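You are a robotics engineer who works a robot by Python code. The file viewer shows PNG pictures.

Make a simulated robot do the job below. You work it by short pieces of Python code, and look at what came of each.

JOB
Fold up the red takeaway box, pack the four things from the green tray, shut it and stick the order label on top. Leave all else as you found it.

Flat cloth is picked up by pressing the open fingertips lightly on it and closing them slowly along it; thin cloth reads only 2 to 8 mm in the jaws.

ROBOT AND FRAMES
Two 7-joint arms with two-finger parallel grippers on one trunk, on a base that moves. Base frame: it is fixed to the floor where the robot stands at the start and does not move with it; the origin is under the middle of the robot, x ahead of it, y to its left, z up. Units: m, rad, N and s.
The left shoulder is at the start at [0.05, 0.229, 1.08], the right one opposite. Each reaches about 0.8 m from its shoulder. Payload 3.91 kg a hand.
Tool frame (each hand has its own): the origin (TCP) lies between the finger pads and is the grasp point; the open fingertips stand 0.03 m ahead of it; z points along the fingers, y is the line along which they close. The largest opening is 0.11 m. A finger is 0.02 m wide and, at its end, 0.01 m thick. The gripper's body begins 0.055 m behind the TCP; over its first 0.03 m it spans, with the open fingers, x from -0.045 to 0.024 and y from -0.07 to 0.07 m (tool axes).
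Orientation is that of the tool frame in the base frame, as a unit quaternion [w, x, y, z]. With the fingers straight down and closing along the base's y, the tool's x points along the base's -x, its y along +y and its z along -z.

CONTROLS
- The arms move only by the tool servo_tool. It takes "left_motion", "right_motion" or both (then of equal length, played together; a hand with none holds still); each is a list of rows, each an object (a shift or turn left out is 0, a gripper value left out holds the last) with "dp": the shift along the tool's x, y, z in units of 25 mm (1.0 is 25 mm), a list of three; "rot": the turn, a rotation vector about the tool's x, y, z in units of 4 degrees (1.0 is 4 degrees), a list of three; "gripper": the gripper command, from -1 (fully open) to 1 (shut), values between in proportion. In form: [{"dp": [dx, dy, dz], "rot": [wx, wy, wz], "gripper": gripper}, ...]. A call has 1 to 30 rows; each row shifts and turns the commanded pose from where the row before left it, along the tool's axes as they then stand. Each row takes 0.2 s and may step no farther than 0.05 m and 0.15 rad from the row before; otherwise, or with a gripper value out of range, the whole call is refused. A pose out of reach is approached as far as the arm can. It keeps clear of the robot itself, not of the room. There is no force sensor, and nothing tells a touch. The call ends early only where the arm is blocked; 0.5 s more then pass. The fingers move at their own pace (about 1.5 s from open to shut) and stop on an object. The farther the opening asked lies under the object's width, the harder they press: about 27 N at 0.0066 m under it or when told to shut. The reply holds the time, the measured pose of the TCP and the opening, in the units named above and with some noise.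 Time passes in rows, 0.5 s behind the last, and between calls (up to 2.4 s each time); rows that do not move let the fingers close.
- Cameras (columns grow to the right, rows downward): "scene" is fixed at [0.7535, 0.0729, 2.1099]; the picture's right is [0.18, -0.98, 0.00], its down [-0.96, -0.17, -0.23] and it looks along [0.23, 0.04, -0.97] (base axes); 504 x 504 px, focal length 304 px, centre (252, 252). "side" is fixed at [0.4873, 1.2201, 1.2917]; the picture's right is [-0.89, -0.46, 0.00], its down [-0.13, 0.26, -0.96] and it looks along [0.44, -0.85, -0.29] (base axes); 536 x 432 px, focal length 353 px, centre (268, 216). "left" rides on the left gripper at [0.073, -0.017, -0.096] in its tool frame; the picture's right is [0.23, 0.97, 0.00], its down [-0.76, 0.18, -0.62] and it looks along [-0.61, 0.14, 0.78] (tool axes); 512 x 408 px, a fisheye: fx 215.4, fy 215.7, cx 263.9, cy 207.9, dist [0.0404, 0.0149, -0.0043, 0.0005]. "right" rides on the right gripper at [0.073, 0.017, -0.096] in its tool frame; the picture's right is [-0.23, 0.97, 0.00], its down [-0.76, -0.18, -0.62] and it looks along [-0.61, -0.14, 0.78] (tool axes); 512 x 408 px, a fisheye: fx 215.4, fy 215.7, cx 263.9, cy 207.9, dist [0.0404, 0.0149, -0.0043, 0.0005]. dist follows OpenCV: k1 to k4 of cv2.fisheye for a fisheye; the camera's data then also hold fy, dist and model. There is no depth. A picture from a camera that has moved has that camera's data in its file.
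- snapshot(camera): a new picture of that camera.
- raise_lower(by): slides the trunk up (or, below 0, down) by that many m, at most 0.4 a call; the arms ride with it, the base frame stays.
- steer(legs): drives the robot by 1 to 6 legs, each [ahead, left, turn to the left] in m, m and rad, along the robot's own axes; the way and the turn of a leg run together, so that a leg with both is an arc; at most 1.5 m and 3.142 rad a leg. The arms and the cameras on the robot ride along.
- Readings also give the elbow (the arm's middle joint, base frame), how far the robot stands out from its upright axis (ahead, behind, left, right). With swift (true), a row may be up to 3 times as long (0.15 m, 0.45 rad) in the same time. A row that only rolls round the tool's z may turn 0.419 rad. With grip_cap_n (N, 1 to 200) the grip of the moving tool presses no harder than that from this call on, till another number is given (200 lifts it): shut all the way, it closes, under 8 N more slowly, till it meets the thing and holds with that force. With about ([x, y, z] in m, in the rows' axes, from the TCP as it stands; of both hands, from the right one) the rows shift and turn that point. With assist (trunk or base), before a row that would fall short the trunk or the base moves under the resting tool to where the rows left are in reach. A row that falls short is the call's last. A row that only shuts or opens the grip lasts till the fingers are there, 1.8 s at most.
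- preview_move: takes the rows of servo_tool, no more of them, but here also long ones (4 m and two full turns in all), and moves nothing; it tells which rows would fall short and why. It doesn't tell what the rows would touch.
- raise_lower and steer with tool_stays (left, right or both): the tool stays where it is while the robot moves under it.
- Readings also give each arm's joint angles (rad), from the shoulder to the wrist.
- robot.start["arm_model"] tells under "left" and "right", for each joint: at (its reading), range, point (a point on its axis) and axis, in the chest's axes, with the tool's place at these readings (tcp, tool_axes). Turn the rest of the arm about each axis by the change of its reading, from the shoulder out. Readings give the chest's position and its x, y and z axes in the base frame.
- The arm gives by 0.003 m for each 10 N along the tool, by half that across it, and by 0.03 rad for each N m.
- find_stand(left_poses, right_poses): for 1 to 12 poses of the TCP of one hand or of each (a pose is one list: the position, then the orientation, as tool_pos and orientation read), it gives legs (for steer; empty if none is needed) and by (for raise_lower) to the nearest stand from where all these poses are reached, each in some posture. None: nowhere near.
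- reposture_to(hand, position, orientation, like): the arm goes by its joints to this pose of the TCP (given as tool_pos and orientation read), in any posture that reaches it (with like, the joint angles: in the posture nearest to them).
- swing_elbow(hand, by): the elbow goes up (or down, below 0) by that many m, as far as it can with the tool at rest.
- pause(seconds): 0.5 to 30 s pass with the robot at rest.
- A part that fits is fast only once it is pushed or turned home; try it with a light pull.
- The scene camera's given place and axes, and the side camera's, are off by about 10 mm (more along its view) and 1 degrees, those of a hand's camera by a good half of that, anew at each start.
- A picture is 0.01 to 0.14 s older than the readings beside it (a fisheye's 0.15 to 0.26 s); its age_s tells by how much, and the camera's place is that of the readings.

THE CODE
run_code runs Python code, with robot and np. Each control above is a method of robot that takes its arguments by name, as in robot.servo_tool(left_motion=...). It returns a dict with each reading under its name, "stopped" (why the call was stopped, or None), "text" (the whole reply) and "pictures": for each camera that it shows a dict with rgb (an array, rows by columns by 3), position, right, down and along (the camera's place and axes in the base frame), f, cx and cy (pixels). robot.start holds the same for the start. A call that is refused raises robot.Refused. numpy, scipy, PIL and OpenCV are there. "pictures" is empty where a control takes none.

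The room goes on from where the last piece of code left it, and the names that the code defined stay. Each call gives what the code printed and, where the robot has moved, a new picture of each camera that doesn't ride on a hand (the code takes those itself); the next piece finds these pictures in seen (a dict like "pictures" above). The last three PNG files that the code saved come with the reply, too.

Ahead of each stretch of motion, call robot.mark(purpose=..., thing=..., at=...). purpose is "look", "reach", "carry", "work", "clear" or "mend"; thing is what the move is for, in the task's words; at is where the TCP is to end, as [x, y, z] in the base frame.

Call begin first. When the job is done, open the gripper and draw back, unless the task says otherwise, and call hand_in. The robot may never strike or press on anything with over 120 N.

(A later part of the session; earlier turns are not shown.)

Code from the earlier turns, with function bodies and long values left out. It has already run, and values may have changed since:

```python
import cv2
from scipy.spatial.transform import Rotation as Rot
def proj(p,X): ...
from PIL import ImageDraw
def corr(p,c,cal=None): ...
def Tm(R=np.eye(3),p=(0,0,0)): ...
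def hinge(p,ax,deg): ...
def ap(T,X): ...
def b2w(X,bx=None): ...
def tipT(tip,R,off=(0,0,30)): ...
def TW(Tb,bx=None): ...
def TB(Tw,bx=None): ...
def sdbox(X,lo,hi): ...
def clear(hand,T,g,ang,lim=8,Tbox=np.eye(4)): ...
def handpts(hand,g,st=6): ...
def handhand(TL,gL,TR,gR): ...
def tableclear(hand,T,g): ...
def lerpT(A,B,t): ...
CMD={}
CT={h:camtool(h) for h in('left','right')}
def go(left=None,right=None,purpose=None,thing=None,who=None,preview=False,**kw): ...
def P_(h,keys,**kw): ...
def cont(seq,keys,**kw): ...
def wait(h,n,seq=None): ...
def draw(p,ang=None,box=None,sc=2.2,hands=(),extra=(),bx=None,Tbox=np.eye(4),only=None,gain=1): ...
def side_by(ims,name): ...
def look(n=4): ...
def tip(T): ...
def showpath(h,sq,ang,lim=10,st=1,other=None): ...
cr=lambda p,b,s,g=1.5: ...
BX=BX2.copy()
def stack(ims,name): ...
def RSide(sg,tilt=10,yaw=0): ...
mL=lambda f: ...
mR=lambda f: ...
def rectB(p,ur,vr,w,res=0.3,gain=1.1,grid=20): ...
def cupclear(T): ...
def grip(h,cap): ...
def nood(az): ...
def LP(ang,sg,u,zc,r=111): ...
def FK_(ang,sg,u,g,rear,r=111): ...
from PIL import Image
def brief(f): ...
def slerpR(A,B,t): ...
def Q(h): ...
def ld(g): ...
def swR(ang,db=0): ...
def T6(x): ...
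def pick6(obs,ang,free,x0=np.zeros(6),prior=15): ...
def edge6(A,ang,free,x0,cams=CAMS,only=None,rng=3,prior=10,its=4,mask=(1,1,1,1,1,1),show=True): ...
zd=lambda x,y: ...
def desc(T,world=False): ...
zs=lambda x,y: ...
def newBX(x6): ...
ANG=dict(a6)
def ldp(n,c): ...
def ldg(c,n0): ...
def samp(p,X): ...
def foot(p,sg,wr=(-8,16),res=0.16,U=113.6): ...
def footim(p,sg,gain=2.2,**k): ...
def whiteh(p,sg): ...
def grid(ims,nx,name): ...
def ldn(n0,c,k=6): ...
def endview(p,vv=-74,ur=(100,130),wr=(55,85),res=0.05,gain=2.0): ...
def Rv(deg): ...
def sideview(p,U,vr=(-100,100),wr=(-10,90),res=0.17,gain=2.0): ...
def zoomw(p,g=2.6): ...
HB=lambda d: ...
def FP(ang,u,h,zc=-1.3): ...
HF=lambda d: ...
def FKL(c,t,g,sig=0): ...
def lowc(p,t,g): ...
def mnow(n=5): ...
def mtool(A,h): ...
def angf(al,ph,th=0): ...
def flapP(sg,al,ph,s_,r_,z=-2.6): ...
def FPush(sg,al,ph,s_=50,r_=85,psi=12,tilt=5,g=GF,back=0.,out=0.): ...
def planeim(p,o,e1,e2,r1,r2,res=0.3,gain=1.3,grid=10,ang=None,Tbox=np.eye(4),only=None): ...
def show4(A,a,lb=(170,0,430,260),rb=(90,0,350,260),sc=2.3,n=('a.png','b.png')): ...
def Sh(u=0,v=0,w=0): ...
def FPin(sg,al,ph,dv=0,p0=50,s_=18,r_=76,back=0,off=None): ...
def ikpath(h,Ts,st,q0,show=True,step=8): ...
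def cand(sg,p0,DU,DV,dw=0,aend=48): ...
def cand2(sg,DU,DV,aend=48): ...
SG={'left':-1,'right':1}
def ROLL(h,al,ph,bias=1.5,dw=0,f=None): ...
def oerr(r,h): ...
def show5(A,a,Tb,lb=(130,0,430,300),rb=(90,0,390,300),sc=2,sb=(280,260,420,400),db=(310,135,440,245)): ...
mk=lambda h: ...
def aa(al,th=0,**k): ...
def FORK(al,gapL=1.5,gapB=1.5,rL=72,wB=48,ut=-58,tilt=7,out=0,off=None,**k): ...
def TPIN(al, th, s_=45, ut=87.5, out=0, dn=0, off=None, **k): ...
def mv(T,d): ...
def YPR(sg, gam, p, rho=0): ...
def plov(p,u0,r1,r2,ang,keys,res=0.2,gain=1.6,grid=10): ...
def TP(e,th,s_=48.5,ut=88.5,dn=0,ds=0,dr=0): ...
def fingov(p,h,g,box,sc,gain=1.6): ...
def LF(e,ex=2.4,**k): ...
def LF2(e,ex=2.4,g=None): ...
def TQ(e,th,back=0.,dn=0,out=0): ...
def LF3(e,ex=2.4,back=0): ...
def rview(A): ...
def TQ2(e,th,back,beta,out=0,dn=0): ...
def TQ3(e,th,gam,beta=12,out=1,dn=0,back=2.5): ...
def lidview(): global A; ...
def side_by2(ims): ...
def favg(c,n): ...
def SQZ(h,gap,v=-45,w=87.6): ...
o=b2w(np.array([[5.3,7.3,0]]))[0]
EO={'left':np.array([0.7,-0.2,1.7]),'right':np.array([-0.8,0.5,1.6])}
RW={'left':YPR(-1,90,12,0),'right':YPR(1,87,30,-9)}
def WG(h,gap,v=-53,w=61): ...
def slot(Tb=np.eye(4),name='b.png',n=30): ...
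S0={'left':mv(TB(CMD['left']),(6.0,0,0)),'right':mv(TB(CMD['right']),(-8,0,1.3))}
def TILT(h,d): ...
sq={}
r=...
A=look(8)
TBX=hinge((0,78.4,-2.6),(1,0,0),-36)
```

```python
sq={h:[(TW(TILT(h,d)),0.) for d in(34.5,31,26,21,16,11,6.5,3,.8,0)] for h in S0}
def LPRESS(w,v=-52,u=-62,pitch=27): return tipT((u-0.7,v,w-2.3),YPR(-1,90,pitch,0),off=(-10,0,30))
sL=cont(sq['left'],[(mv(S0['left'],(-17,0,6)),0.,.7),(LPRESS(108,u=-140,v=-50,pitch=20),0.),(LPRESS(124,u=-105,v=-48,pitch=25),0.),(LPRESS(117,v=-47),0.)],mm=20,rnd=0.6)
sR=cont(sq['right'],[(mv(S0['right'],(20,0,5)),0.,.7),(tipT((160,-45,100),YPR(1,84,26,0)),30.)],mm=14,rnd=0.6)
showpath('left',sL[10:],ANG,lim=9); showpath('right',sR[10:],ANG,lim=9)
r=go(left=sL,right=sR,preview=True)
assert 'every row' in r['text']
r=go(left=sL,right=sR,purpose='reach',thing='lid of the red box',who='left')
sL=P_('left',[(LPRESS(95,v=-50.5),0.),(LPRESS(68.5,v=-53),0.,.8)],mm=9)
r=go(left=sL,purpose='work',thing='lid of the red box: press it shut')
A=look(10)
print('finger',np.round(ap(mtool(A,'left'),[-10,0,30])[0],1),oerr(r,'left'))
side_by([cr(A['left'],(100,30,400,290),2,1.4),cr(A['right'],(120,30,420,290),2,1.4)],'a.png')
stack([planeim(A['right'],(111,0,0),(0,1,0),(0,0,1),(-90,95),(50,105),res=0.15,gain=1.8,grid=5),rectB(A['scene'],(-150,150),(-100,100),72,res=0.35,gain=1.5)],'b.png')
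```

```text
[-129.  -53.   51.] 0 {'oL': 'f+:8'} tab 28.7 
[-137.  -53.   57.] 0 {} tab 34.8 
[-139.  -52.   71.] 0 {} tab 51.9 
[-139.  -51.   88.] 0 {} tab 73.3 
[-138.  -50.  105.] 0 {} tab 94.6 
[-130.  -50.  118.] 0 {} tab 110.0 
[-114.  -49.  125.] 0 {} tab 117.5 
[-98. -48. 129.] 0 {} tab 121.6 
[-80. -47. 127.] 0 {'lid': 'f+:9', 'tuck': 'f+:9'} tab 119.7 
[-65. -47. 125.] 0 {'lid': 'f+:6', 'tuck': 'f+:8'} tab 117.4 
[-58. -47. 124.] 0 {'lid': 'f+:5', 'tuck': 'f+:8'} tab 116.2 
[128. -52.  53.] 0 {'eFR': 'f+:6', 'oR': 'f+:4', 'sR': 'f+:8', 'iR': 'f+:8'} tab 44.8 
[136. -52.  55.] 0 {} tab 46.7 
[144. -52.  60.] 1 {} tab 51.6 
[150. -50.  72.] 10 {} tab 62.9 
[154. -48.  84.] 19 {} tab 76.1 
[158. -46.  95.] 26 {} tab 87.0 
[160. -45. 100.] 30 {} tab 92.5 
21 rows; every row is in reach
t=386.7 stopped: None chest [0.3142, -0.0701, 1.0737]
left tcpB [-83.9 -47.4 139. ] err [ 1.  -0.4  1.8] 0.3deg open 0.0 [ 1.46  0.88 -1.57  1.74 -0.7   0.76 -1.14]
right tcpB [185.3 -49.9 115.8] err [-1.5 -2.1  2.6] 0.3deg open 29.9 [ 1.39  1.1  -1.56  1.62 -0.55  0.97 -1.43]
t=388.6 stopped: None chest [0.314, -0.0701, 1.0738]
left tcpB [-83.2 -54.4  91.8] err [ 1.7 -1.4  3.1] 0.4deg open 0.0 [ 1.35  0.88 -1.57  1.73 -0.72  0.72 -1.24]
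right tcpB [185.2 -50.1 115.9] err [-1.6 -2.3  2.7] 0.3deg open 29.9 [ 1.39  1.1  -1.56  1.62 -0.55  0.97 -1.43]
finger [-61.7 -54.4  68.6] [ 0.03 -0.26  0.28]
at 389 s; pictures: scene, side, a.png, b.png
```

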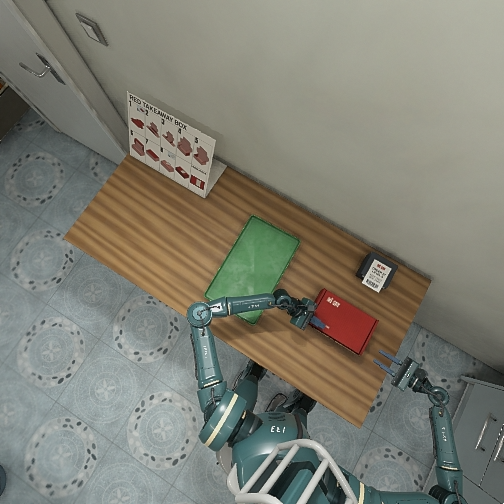

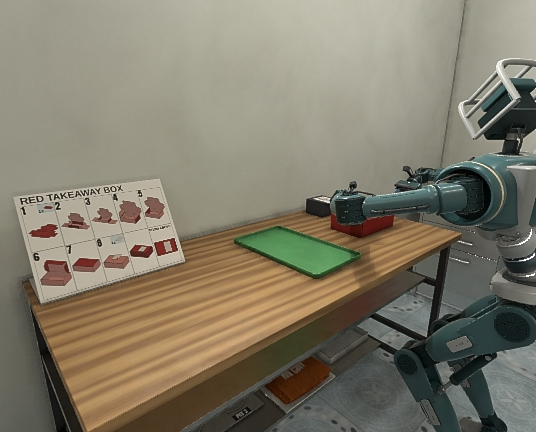

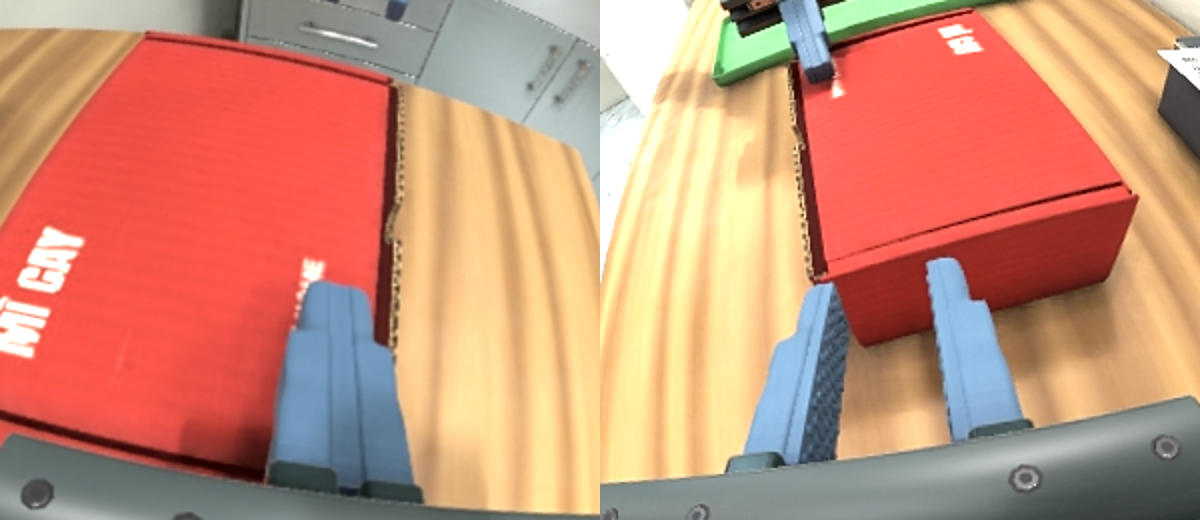

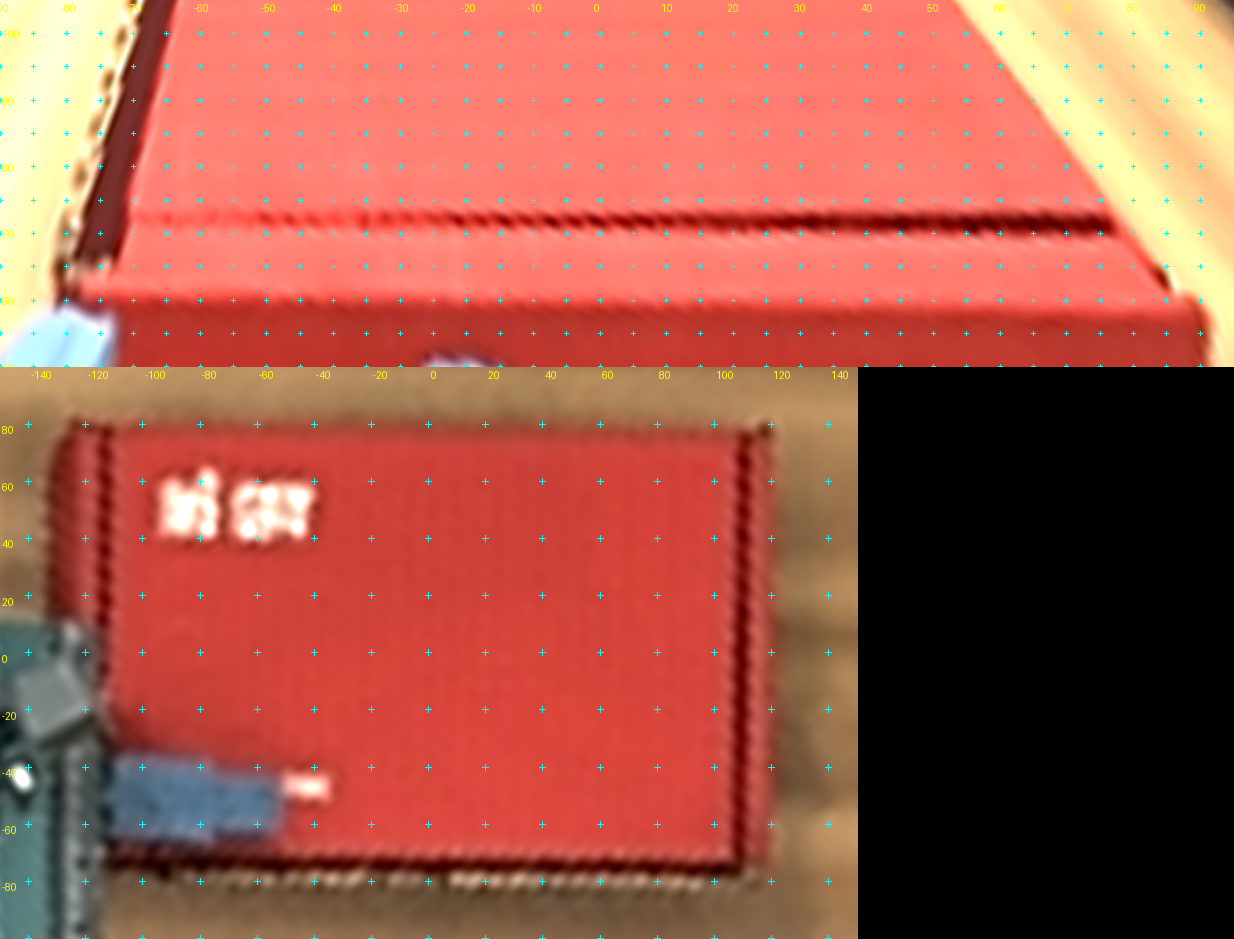

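```python
BX_8=list(BX)
o=b2w(np.array([[-1.0,0.5,0]]))[0]; BX[:]=[o[0],o[1],BX[2],BX[3]-np.radians(0.7)]
ANG.update(lid=90.6,tuck=86,B=90,F=88.5)
A=look(14)
side_by([rectB(A['scene'],(-90,140),(150,380),73,res=0.36,gain=1.0),cr(A['side'],(298,188,345,222),12,1.1)],'a.png')
side_by([cr(A['right'],(370,20,512,170),4,1.0),cr(A['left'],(0,0,200,200),3,1.1)],'b.png')
cr(A['side'],(95,215,190,285),12,1.2).save('c.png')
```

```text
at 389 s; pictures: a.png, b.png, c.png
```

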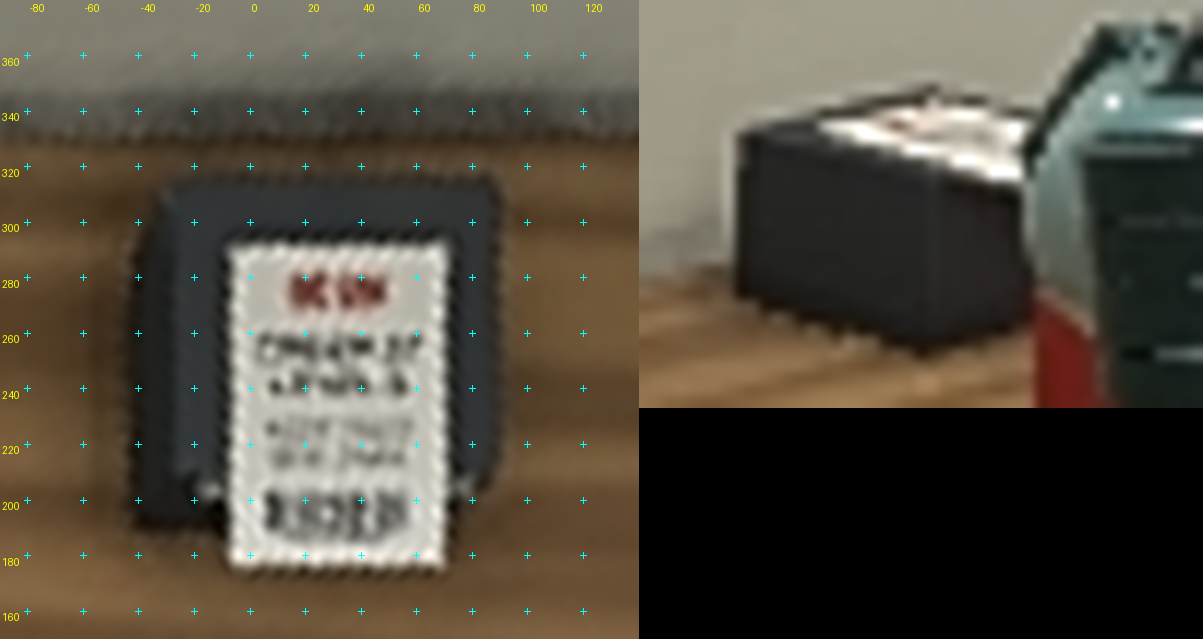

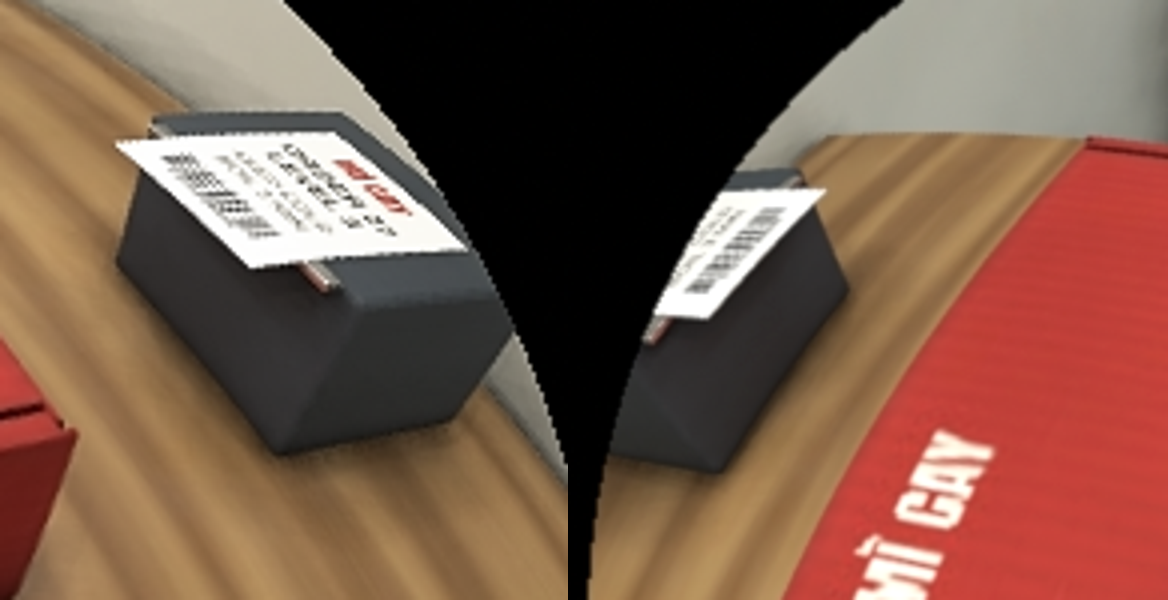

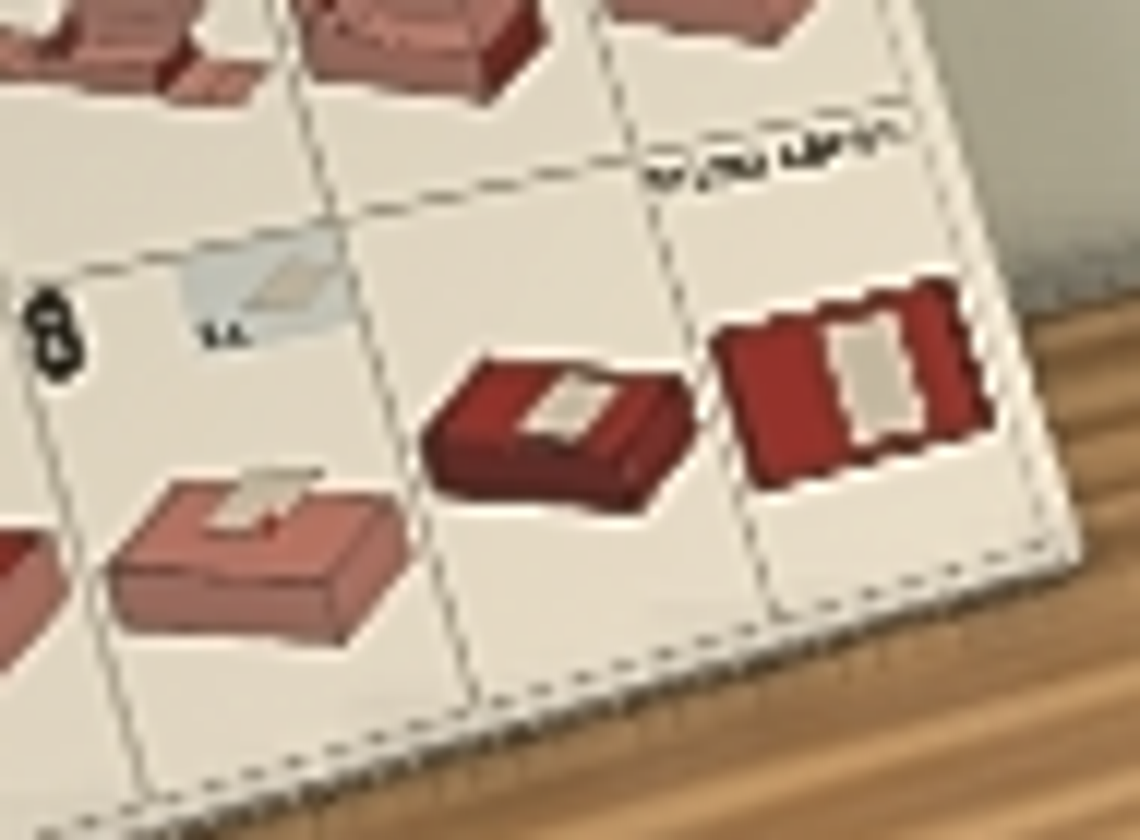

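```python
from scipy.optimize import least_squares
def tri(obs):
    f=lambda X:np.concatenate([(proj(corr(A[c],c),b2w(X[None]))[0]-np.array(uv))*wt for c,uv,wt in obs])
    S=least_squares(f,np.array([30,175,72.])); return np.round(S.x,1),np.round(f(S.x),1)
sc_=lambda u,v:proj(corr(A['scene'],'scene'),b2w(np.array([[u,v,73.]])))[0]
print('FR',tri([('right',(431.5,86.3),1),('left',(85.5,62.2),1),('scene',sc_(70.5,175.5),2)]))
print('FL',tri([('right',(398.3,55.3),1),('left',(46.2,105.8),1),('scene',sc_(-7,175.5),2)]))
print('bar R',tri([('right',(370+330/4-.5,20+287/4-.5),1),('left',((800-568)/3-.5,176/3-.5),1),('scene',sc_(80,204),1)]))
print('BL',tri([('right',(370+333/4-.5,20+133/4-.5),1),('scene',sc_(-7,292),2)]))
def RLab(gam,p,roll=0):
    g_,p_=np.radians(gam),np.radians(p); d=np.array([-np.sin(g_),np.cos(g_),0]); z=d*np.cos(p_)+np.array([0,0,-np.sin(p_)])
    x=np.array([np.cos(g_),np.sin(g_),0]); return np.c_[x,np.cross(z,x),z]@Rot.from_euler('z',roll,degrees=True).as_matrix()
PRN=((-30,200,-3),(92,320,76))
def prnclear(T,g,h='right'): return round(sdbox(ap(T,handpts(h,g,3)),*PRN).min(),1)
for gam in(55,60,65):
  for p_ in(5,10):
    T=tipT((53,187,71),RLab(gam,p_)); T2=tipT((52,-46,84),RLab(gam,p_))
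    print(gam,p_,clear('right',T,26,ANG,lim=20),'prn',prnclear(T,26),'tab',tableclear('right',T,26),'| lay',clear('right',T2,1,ANG,lim=9))
for gam in(60,65):
    T=tipT((53,187,71),RLab(gam,7)); T0_=mv(T,-T[:3,2]*45)
    sq=P_('right',[(tipT((165,60,105),slerpR(TB(CMD['right'])[:3,:3],T[:3,:3],.6)),26.),(T0_,26.),(T,26.)],mm=30,deg=8,rnd=.7)
    r=go(right=sq,preview=True)
```

```text
FR (array([ 71.9, 176.1,  70.7]), array([-1.1,  1.1, -1.2, -0.9,  0.3,  0.2]))
FL (array([ -3.9, 176.7,  69.3]), array([-1.6,  1.8, -1.7, -0.6,  1. ,  0.5]))
bar R (array([ 84.3, 202.3,  69.8]), array([-1.2,  1.3, -1.7, -1.1,  0.4,  1. ]))
BL (array([ -5.7, 293.7,  71.7]), array([-0.6,  0.1,  0.7, -0.2]))
55 5 {'B': 'mot:9', 'lid': 'mot:13', 'eBR': 'mot:8', 'oR': 'mot:7', 'sR': 'mot:9', 'iR': 'mot:12', 'dR': 'mot:16'} prn 5.5 tab 12.2 | lay {'F': 'c+:-1', 'lid': 'F+:2', 'tuck': 'F+:1', 'eFR': 'c+:1', 'oR': 'c+:1', 'sR': 'c+:2', 'iR': 'c+:2', 'dR': 'F+:6'}
55 10 {'B': 'mot:9', 'lid': 'mot:13', 'eBR': 'mot:9', 'oR': 'mot:7', 'sR': 'mot:10', 'iR': 'mot:12', 'dR': 'mot:16'} prn 6.1 tab 20.3 | lay {'F': 'F+:3', 'lid': 'F+:4', 'tuck': 'F+:3', 'eFR': 'c+:7', 'oR': 'c+:4', 'sR': 'c+:5', 'iR': 'c+:4'}
60 5 {'B': 'mot:19', 'eBR': 'mot:18', 'oR': 'mot:17', 'sR': 'mot:19'} prn 4.9 tab 12.2 | lay {'F': 'c+:-2', 'lid': 'F+:2', 'tuck': 'F+:1', 'eFR': 'c+:1', 'oR': 'c+:-2', 'sR': 'c+:-1', 'iR': 'F+:0', 'dR': 'F+:3'}
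60 10 {'B': 'mot:19', 'eBR': 'mot:18', 'oR': 'mot:17', 'sR': 'mot:19'} prn 5.5 tab 20.3 | lay {'F': 'F+:4', 'lid': 'F+:4', 'tuck': 'F+:4', 'eFR': 'c+:7', 'oR': 'c+:4', 'sR': 'c+:5', 'iR': 'c+:3', 'dR': 'F+:8'}
65 5 {} prn 4.4 tab 12.2 | lay {'F': 'c+:-2', 'lid': 'F+:2', 'tuck': 'F+:1', 'eFR': 'c+:1', 'oR': 'c+:-2', 'sR': 'c+:-1', 'iR': 'F+:0', 'dR': 'F+:3'}
65 10 {} prn 4.9 tab 20.3 | lay {'F': 'c+:4', 'lid': 'F+:4', 'tuck': 'F+:4', 'eFR': 'c+:7', 'oR': 'c+:4', 'sR': 'c+:5', 'iR': 'c+:3', 'dR': 'F+:8'}
16 rows; every row is in reach
16 rows; every row is in reach
at 389 s; pictures: scene, side
```

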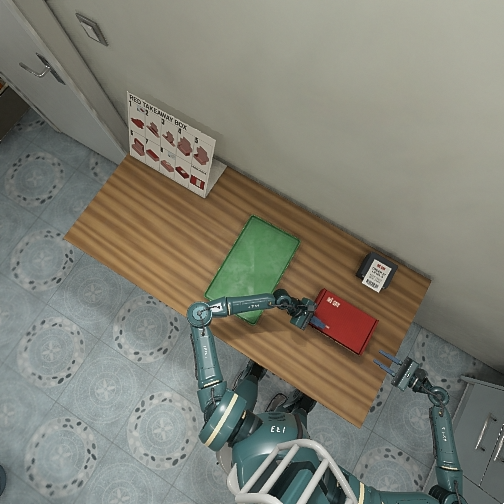

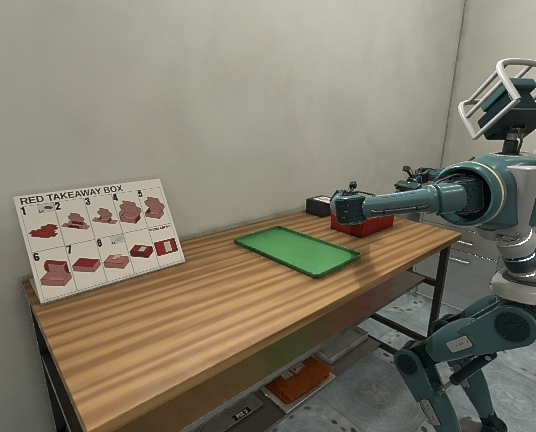

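```python
RLb=RLab(60,4.5,-3)
print(np.round(RLb,2))
ERb=np.array([-0.5,-0.5,3.0])
TG=tipT(np.array([52.5,187,71])-ERb,RLb); TG0=mv(TG,-RLb[:,2]*42+np.array([0,0,1]))
R_c=TB(CMD['right'])[:3,:3]
sR=P_('right',[(tipT((160,50,112),slerpR(R_c,RLb,.5)),28.),(tipT((128,135,92),slerpR(R_c,RLb,.9)),26.),(TG0,26.)],mm=28,deg=7.8,rnd=.8)
sL=P_('left',[(LPRESS(88,v=-50),0.),(LPRESS(108,u=-52,v=5,pitch=33),0.),(LPRESS(108,u=-48,v=30,pitch=35),0.)],mm=14,rnd=.8)
showpath('right',sR,ANG,lim=16); print([prnclear(TB(T),g) for T,g in sR])
r=go(left=sL,right=sR,preview=True)
assert 'every row' in r['text']
```

```text
[[ 0.5   0.09 -0.86]
 [ 0.87  0.01  0.5 ]
 [ 0.05 -1.   -0.08]]
[161. -37. 101.] 30 {} tab 92.1 
[161. -25. 103.] 30 {} tab 91.4 
[160. -11. 105.] 29 {} tab 90.7 
[160.   4. 106.] 29 {} tab 87.2 
[160.  19. 108.] 29 {} tab 79.4 
[160.  33. 110.] 28 {} tab 72.4 
[159.  49. 111.] 28 {} tab 65.5 
[154.  65. 109.] 28 {} tab 57.1 
[148.  81. 105.] 27 {} tab 48.4 
[142.  98. 101.] 27 {} tab 40.9 
[136. 114.  97.] 26 {} tab 34.8 
[128. 131.  92.] 26 {} tab 29.4 
[113. 147.  84.] 26 {} tab 22.0 
[ 97. 160.  76.] 26 {} tab 14.9 
[ 89. 167.  72.] 26 {} tab 11.5 
[np.float64(224.6), np.float64(213.1), np.float64(199.9), np.float64(187.0), np.float64(174.6), np.float64(162.6), np.float64(150.2), np.float64(135.2), np.float64(119.0), np.float64(103.0), np.float64(87.4), np.float64(71.2), np.float64(50.7), np.float64(32.8), np.float64(24.9)]
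15 rows; every row is in reach
at 389 s; pictures: scene, side
```

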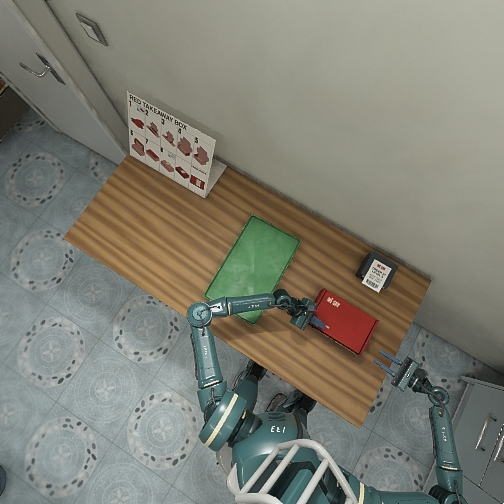

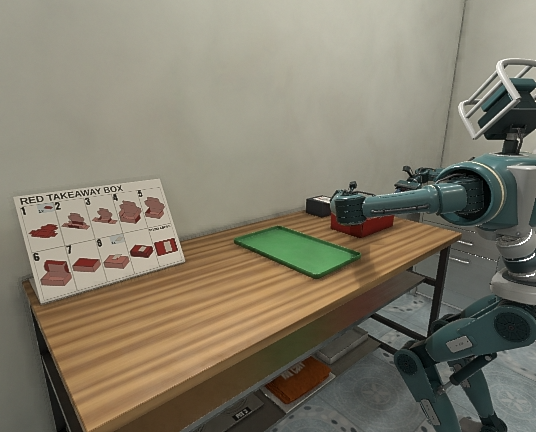

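```python
r=go(left=sL,right=sR,purpose='reach',thing='order label',who='right')
A=look(10)
print('right tip',np.round(tip(mtool(A,'right')),1),'cam',np.round(TB(Tm(np.eye(3),corr(A['right'],'right')['position']))[:3,3],1))
lab=np.array([[-5,176.5,70.3],[71.5,176.3,70.7],[71.5,203,72.5],[71.5,293,72.5],[-5.5,293,72.5],[-5,203,72.5]])
side_by([draw(A['right'],ANG,sc=1.2,gain=1.2,extra=[lab]),draw(A['left'],ANG,sc=1.2,gain=1.2,extra=[lab])],'a.png')
side_by([planeim(A['right'],(71.5,0,0),(0,1,0),(0,0,1),(150,300),(45,100),res=0.125,gain=1.3,grid=5)],'b.png')
side_by([planeim(A['left'],(-111,0,0),(0,1,0),(0,0,1),(-90,95),(50,105),res=0.15,gain=1.5,grid=5)],'c.png')
```

```text
t=392.0 stopped: None chest [0.3134, -0.0704, 1.0747]
left tcpB [-66.5  29.3 133.3] err [ 1.  -0.7  2.2] 0.4deg open 0.0 [ 1.54  0.63 -1.62  1.33 -0.73  0.95 -1.16]
right tcpB [114.5 151.9  75.7] err [-0.6  0.3  1.1] 0.2deg open 25.9 [ 1.24  0.5  -1.55  0.83  0.09  0.74 -0.41]
right tip [ 89.  166.4  71.3] cam [234.9 167.   67.8]
at 392 s; pictures: scene, side, a.png, b.png, c.png
```

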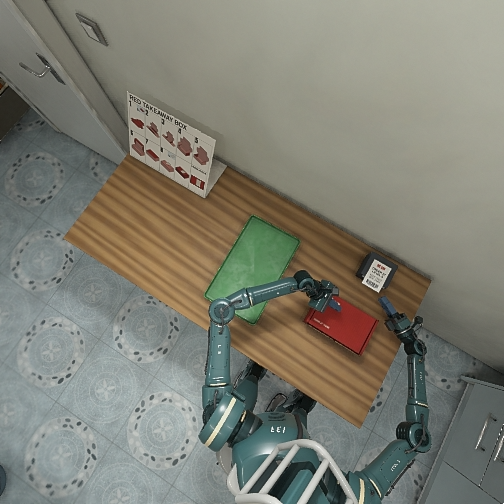

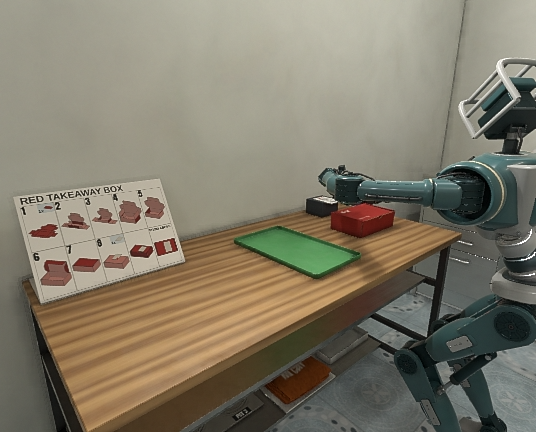

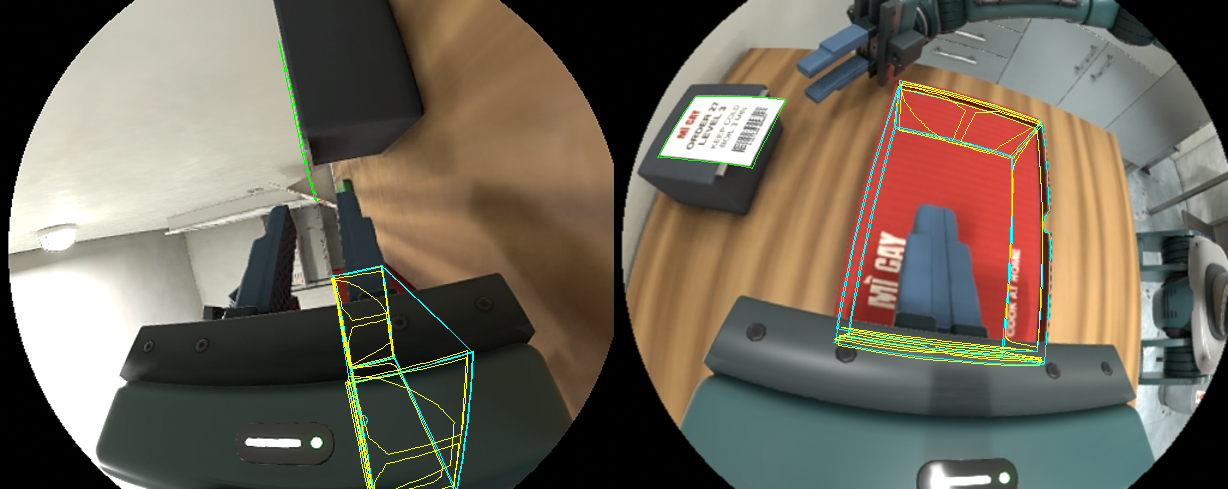

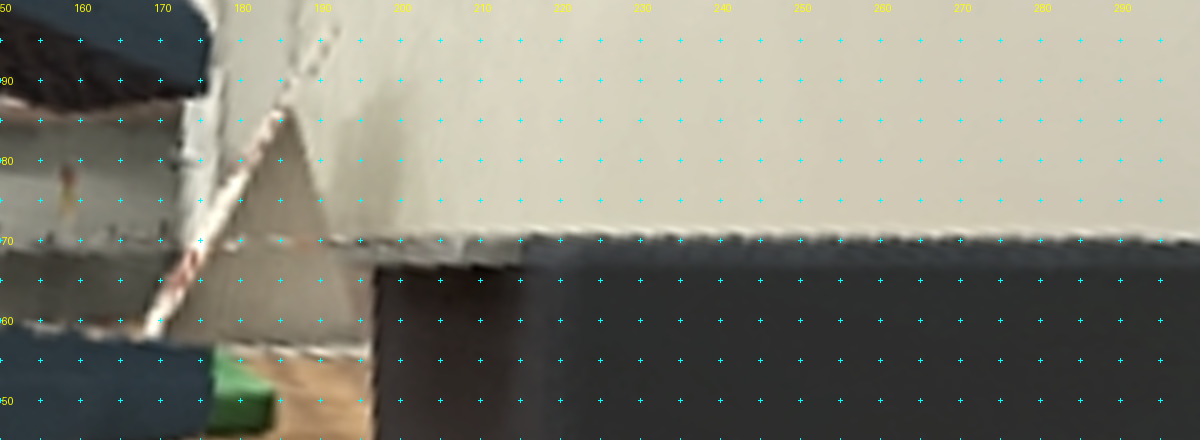

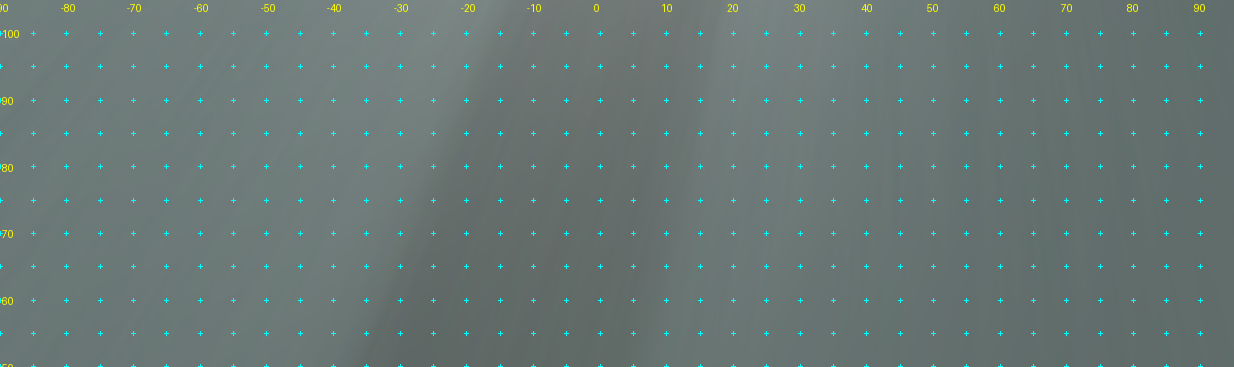

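```python
RLb2=RLab(60,3.5,0)
tc=tip(TB(CMD['right']))
tg=tc+np.array([52.5-89,188-166.4,69.9-71.3])
TG=tipT(tg,RLb2); print(np.round(tg,1),tableclear('right',TG,20),prnclear(TG,20),clear('right',TG,20,ANG,lim=20))
sR=P_('right',[(TG,16.)],mm=10)
r=go(right=sR,purpose='reach',thing='order label')
r=go(right=[(CMD['right'],0.)],purpose='reach',thing='order label')
A0=look(4)
T1=tipT(tg+np.array([0,-6,16]),RLab(60,2,0))
sR=P_('right',[(T1,0.)],mm=5)
r=go(right=sR,purpose='carry',thing='order label')
A=look(6)
side_by([cr(A0['left'],(10,20,190,200),3.3,1.0),cr(A['left'],(10,20,190,200),3.3,1.0)],'a.png')
side_by([cr(A0['right'],(170,0,350,240),3.3,1.3),cr(A['right'],(170,0,350,240),3.3,1.3)],'b.png')
```

```text
[ 52.8 188.2  70.9] 9.7 3.5 {'B': 'mot:20', 'eBR': 'mot:19', 'oR': 'mot:18'}
t=393.6 stopped: None chest [0.3133, -0.0704, 1.0747]
left tcpB [-66.6  29.3 133.3] err [ 0.9 -0.7  2.2] 0.4deg open 0.0 [ 1.54  0.63 -1.62  1.33 -0.73  0.95 -1.16]
right tcpB [ 78.3 171.9  75. ] err [-0.4 -1.3  2.3] 0.5deg open 16.1 [ 1.24  0.34 -1.54  0.62  0.09  0.8  -0.36]
t=394.1 stopped: None chest [0.3132, -0.0703, 1.0747]
left tcpB [-66.6  29.1 133.4] err [ 0.9 -0.9  2.3] 0.4deg open 0.0 [ 1.54  0.63 -1.62  1.33 -0.73  0.95 -1.16]
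right tcpB [ 78.  173.2  74.7] err [-0.7 -0.   2. ] 0.5deg open 0.0 [ 1.24  0.33 -1.54  0.61  0.09  0.8  -0.36]
t=395.6 stopped: None chest [0.3134, -0.0704, 1.0747]
left tcpB [-66.6  29.3 133.2] err [ 0.9 -0.7  2.1] 0.4deg open 0.0 [ 1.54  0.63 -1.62  1.33 -0.73  0.95 -1.16]
right tcpB [ 77.8 167.4  89.1] err [-0.9  0.2  1.2] 0.5deg open 0.0 [ 1.25  0.39 -1.52  0.73  0.1   0.75 -0.37]
at 396 s; pictures: scene, side, a.png, b.png
```

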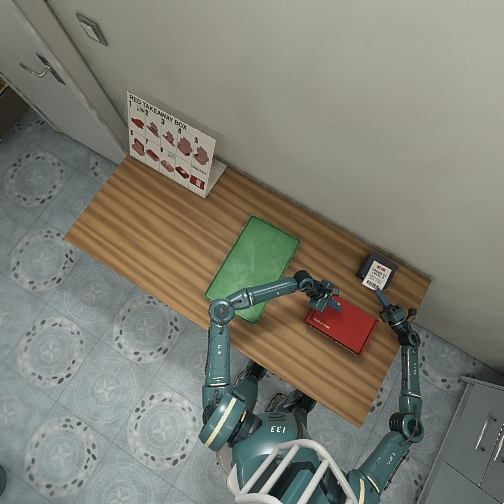

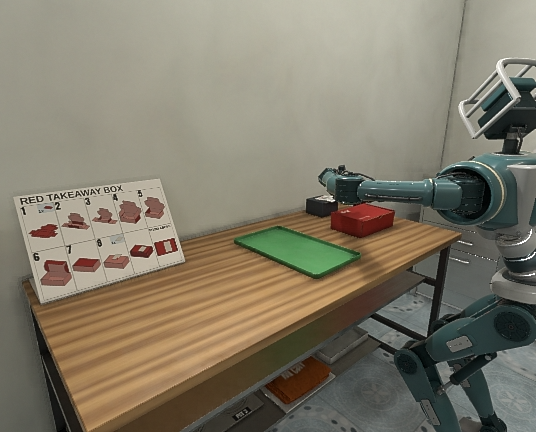

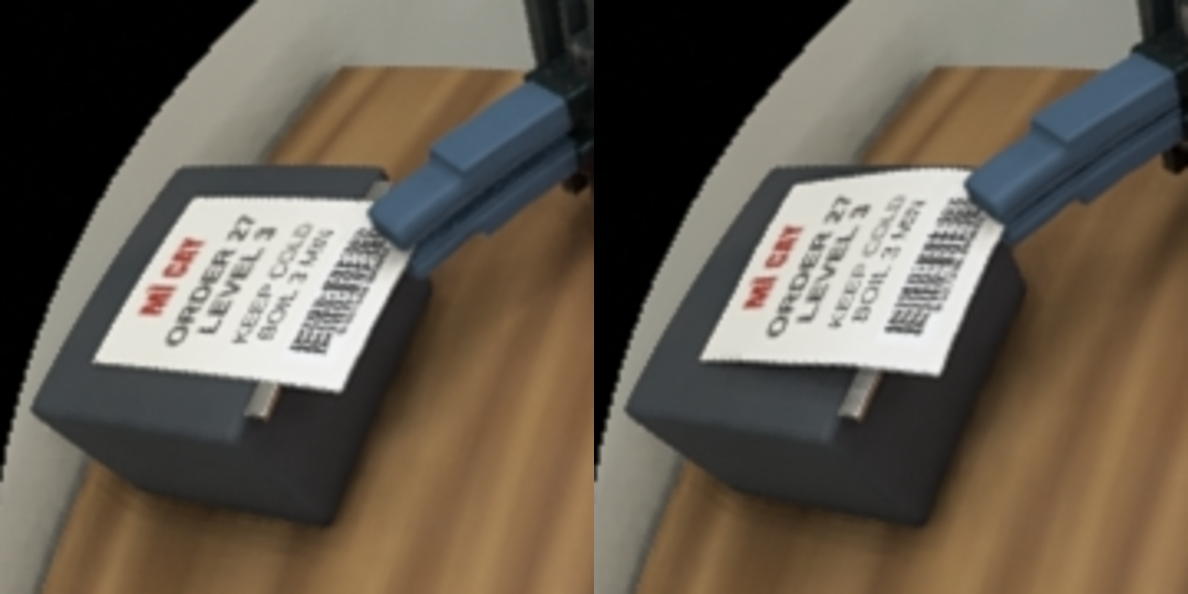

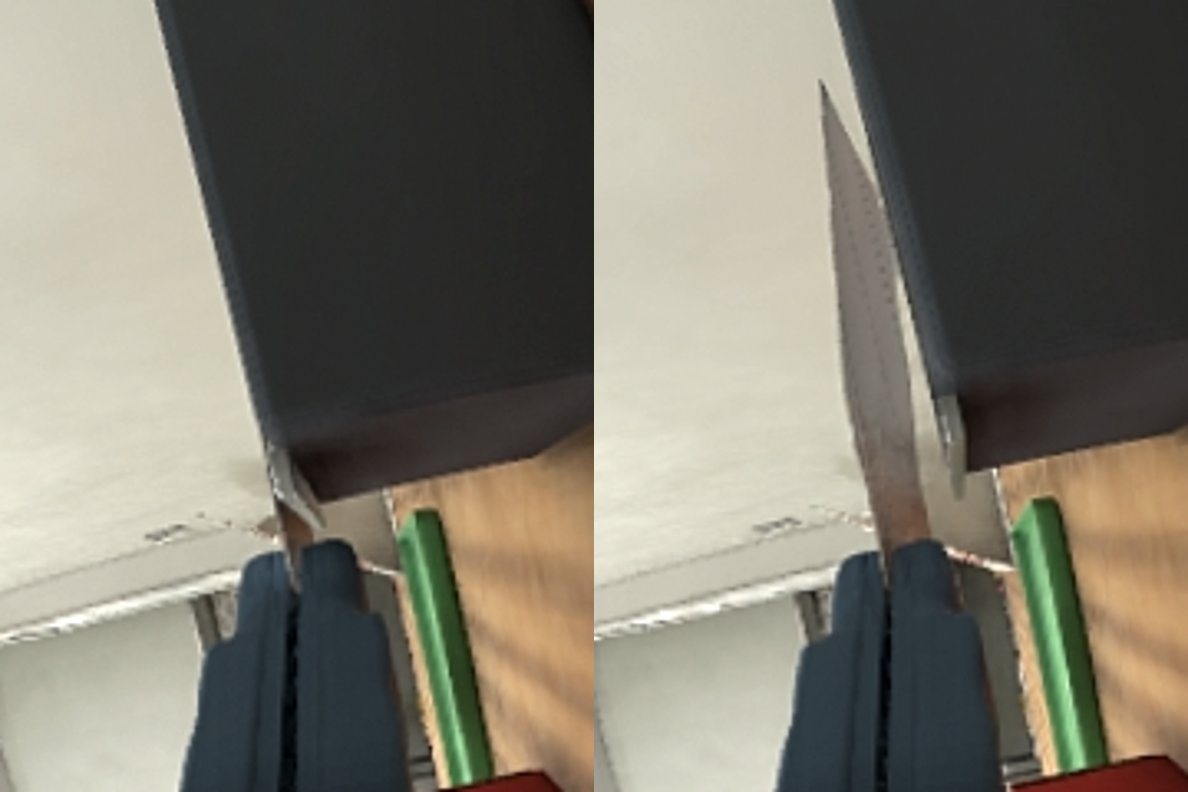

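```python
ERb=np.array([-0.5,0,1.5])
def LB(u,v,w,p_=12,roll=0): return tipT(np.array([u,v,w])-ERb,RLab(60,p_,roll))
sR=P_('right',[(LB(56,160,128,5),0.),(LB(56,100,146,9),0.),(LB(48,-15,144,11),0.),(LB(45,-41,126,11),0.,.7)],mm=24,rnd=.8)
showpath('right',sR,ANG,lim=14); print([handhand(TB(CMD['left']),0,TB(T),0) for T,g in sR])
for w_ in(100,84): print(clear('right',LB(48,-46,w_),0,ANG,lim=10))
r=go(right=sR,preview=True)
assert 'every row' in r['text']
r=go(right=sR,purpose='carry',thing='order label')
A=look(6)
side_by([cr(A['left'],(130,0,430,260),2,1.0),cr(A['right'],(130,0,430,260),2,1.3)],'a.png')
side_by([rectB(A['scene'],(-150,150),(-100,100),105,res=0.5,gain=1.3),cr(A['side'],(320,170,420,245),6,1.3)],'b.png')
```

```text
[ 54. 177.  96.] 0 {} tab 33.4 
[ 55. 168. 113.] 0 {} tab 52.0 
[ 56. 152. 127.] 0 {'B': 'body:11', 'eBR': 'body:10', 'oR': 'body:9', 'sR': 'body:11'} tab 69.1 
[ 56. 131. 135.] 0 {'B': 'body:14', 'eBR': 'body:13', 'oR': 'body:8', 'sR': 'body:9', 'iR': 'body:11'} tab 79.6 
[ 56. 108. 141.] 0 {} tab 87.9 
[ 55.  85. 144.] 0 {} tab 92.1 
[ 54.  62. 144.] 0 {} tab 92.6 
[ 52.  38. 143.] 0 {} tab 92.8 
[ 51.  15. 143.] 0 {} tab 93.1 
[ 49.  -7. 142.] 0 {} tab 92.3 
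[ 47. -25. 136.] 0 {} tab 86.5 
[ 46. -36. 128.] 0 {'oR': 'body:14'} tab 79.2 
[ 45. -41. 124.] 0 {} tab 75.5 
[155, 147, 136, 121, 108, 97, 89, 87, 86, 91, 97, 99, 101]
{}
{'F': 'F+:4', 'lid': 'F+:4', 'tuck': 'F+:4', 'eFR': 'c+:8', 'oR': 'c+:6', 'sR': 'c+:5', 'iR': 'c+:4', 'dR': 'F+:10'}
13 rows; every row is in reach
t=398.5 stopped: None chest [0.3139, -0.07, 1.07]
left tcpB [-66.7  29.5 133.1] err [ 0.9 -0.5  2. ] 0.4deg open 0.0 [ 1.55  0.63 -1.62  1.33 -0.73  0.95 -1.15]
right tcpB [ 70.8 -56.8 130.5] err [-0.2 -1.1  0.3] 0.5deg open 0.0 [ 1.35  1.04 -1.66  2.05  0.03  0.03 -0.27]
at 399 s; pictures: scene, side, a.png, b.png
```

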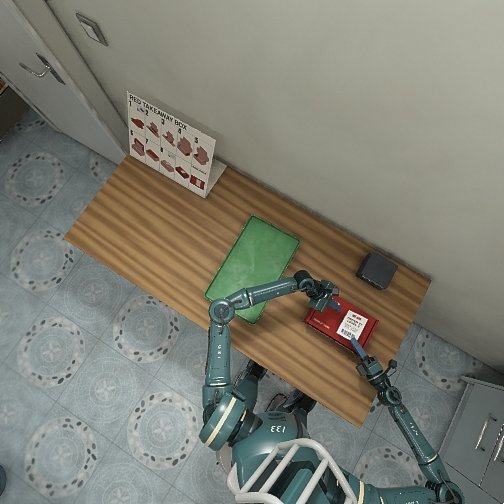

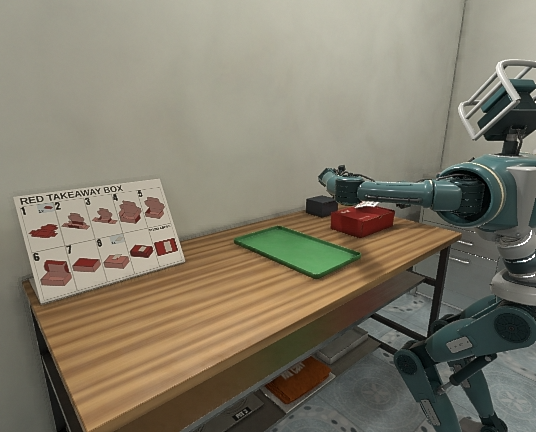

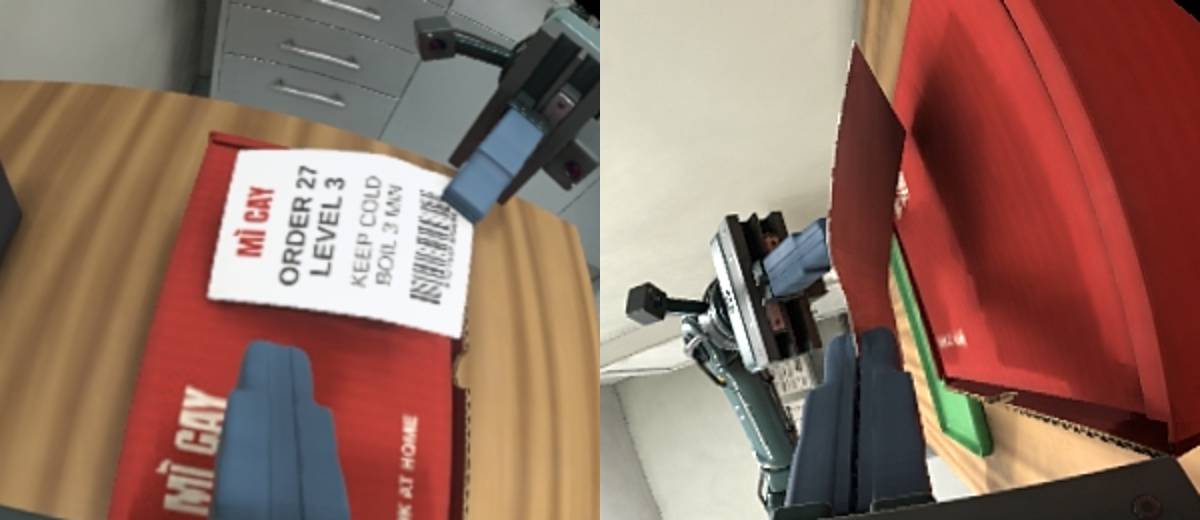

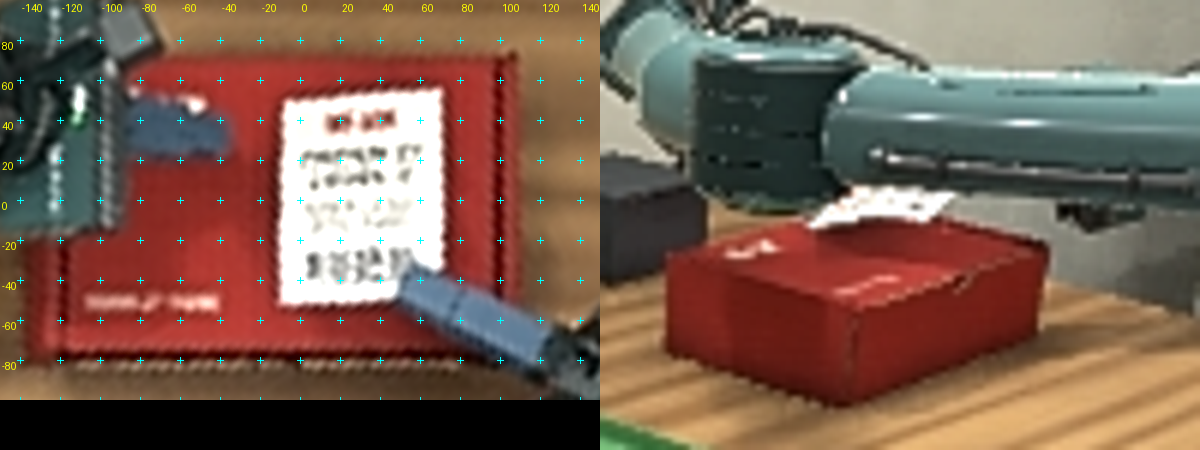

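```python
A=look(4)
print(A.keys(), [ (c, A[c].keys() if isinstance(A[c],dict) else type(A[c])) for c in A])
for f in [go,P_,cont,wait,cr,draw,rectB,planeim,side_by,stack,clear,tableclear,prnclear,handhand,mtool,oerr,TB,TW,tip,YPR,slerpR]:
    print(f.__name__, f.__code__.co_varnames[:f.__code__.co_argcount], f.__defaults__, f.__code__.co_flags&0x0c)
print(ANG)
```

```text
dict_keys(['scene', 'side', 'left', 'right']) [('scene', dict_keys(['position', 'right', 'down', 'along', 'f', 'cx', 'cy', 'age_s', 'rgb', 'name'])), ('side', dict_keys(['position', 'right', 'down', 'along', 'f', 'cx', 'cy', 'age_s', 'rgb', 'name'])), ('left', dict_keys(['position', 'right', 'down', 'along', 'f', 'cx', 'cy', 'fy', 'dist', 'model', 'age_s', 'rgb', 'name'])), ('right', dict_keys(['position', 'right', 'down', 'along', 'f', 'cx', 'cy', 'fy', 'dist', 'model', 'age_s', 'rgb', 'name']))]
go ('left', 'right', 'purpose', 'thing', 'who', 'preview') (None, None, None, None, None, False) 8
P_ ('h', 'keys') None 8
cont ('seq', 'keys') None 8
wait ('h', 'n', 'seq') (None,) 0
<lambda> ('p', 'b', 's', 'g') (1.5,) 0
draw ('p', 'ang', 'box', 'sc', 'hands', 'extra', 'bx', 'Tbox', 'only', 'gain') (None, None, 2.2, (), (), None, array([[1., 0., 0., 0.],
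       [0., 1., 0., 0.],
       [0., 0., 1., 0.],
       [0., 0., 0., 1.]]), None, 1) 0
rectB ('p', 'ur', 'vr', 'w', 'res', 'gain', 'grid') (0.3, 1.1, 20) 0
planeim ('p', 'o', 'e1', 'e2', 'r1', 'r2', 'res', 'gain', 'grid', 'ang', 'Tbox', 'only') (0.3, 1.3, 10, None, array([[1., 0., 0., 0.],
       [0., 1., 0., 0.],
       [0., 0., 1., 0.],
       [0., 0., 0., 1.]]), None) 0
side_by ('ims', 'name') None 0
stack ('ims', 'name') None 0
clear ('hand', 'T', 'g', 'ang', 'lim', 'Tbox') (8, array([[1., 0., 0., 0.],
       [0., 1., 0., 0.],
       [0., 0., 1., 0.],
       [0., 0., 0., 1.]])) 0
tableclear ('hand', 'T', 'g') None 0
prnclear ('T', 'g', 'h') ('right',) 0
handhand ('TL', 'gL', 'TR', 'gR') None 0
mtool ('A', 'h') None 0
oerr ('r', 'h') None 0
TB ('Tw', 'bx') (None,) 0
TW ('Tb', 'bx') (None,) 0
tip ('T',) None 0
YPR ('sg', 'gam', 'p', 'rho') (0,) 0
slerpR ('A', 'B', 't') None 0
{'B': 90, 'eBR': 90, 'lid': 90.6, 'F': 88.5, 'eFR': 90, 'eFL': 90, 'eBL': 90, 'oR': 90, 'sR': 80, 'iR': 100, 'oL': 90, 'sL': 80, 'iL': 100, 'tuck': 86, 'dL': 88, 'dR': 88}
at 399 s; pictures: none, as the robot has not moved
```

```python
from PIL import Image
def up(a,s): 
    im=Image.fromarray(np.clip(a,0,255).astype(np.uint8)); return im.resize((int(im.width*s),int(im.height*s)),Image.LANCZOS)
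up(A['left']['rgb'],2).save('l.png'); up(A['right']['rgb'],2).save('r.png')
a=up(A['side']['rgb'],2.2); a.save('s.png')
```

```text
at 399 s; pictures: l.png, r.png, s.png
```

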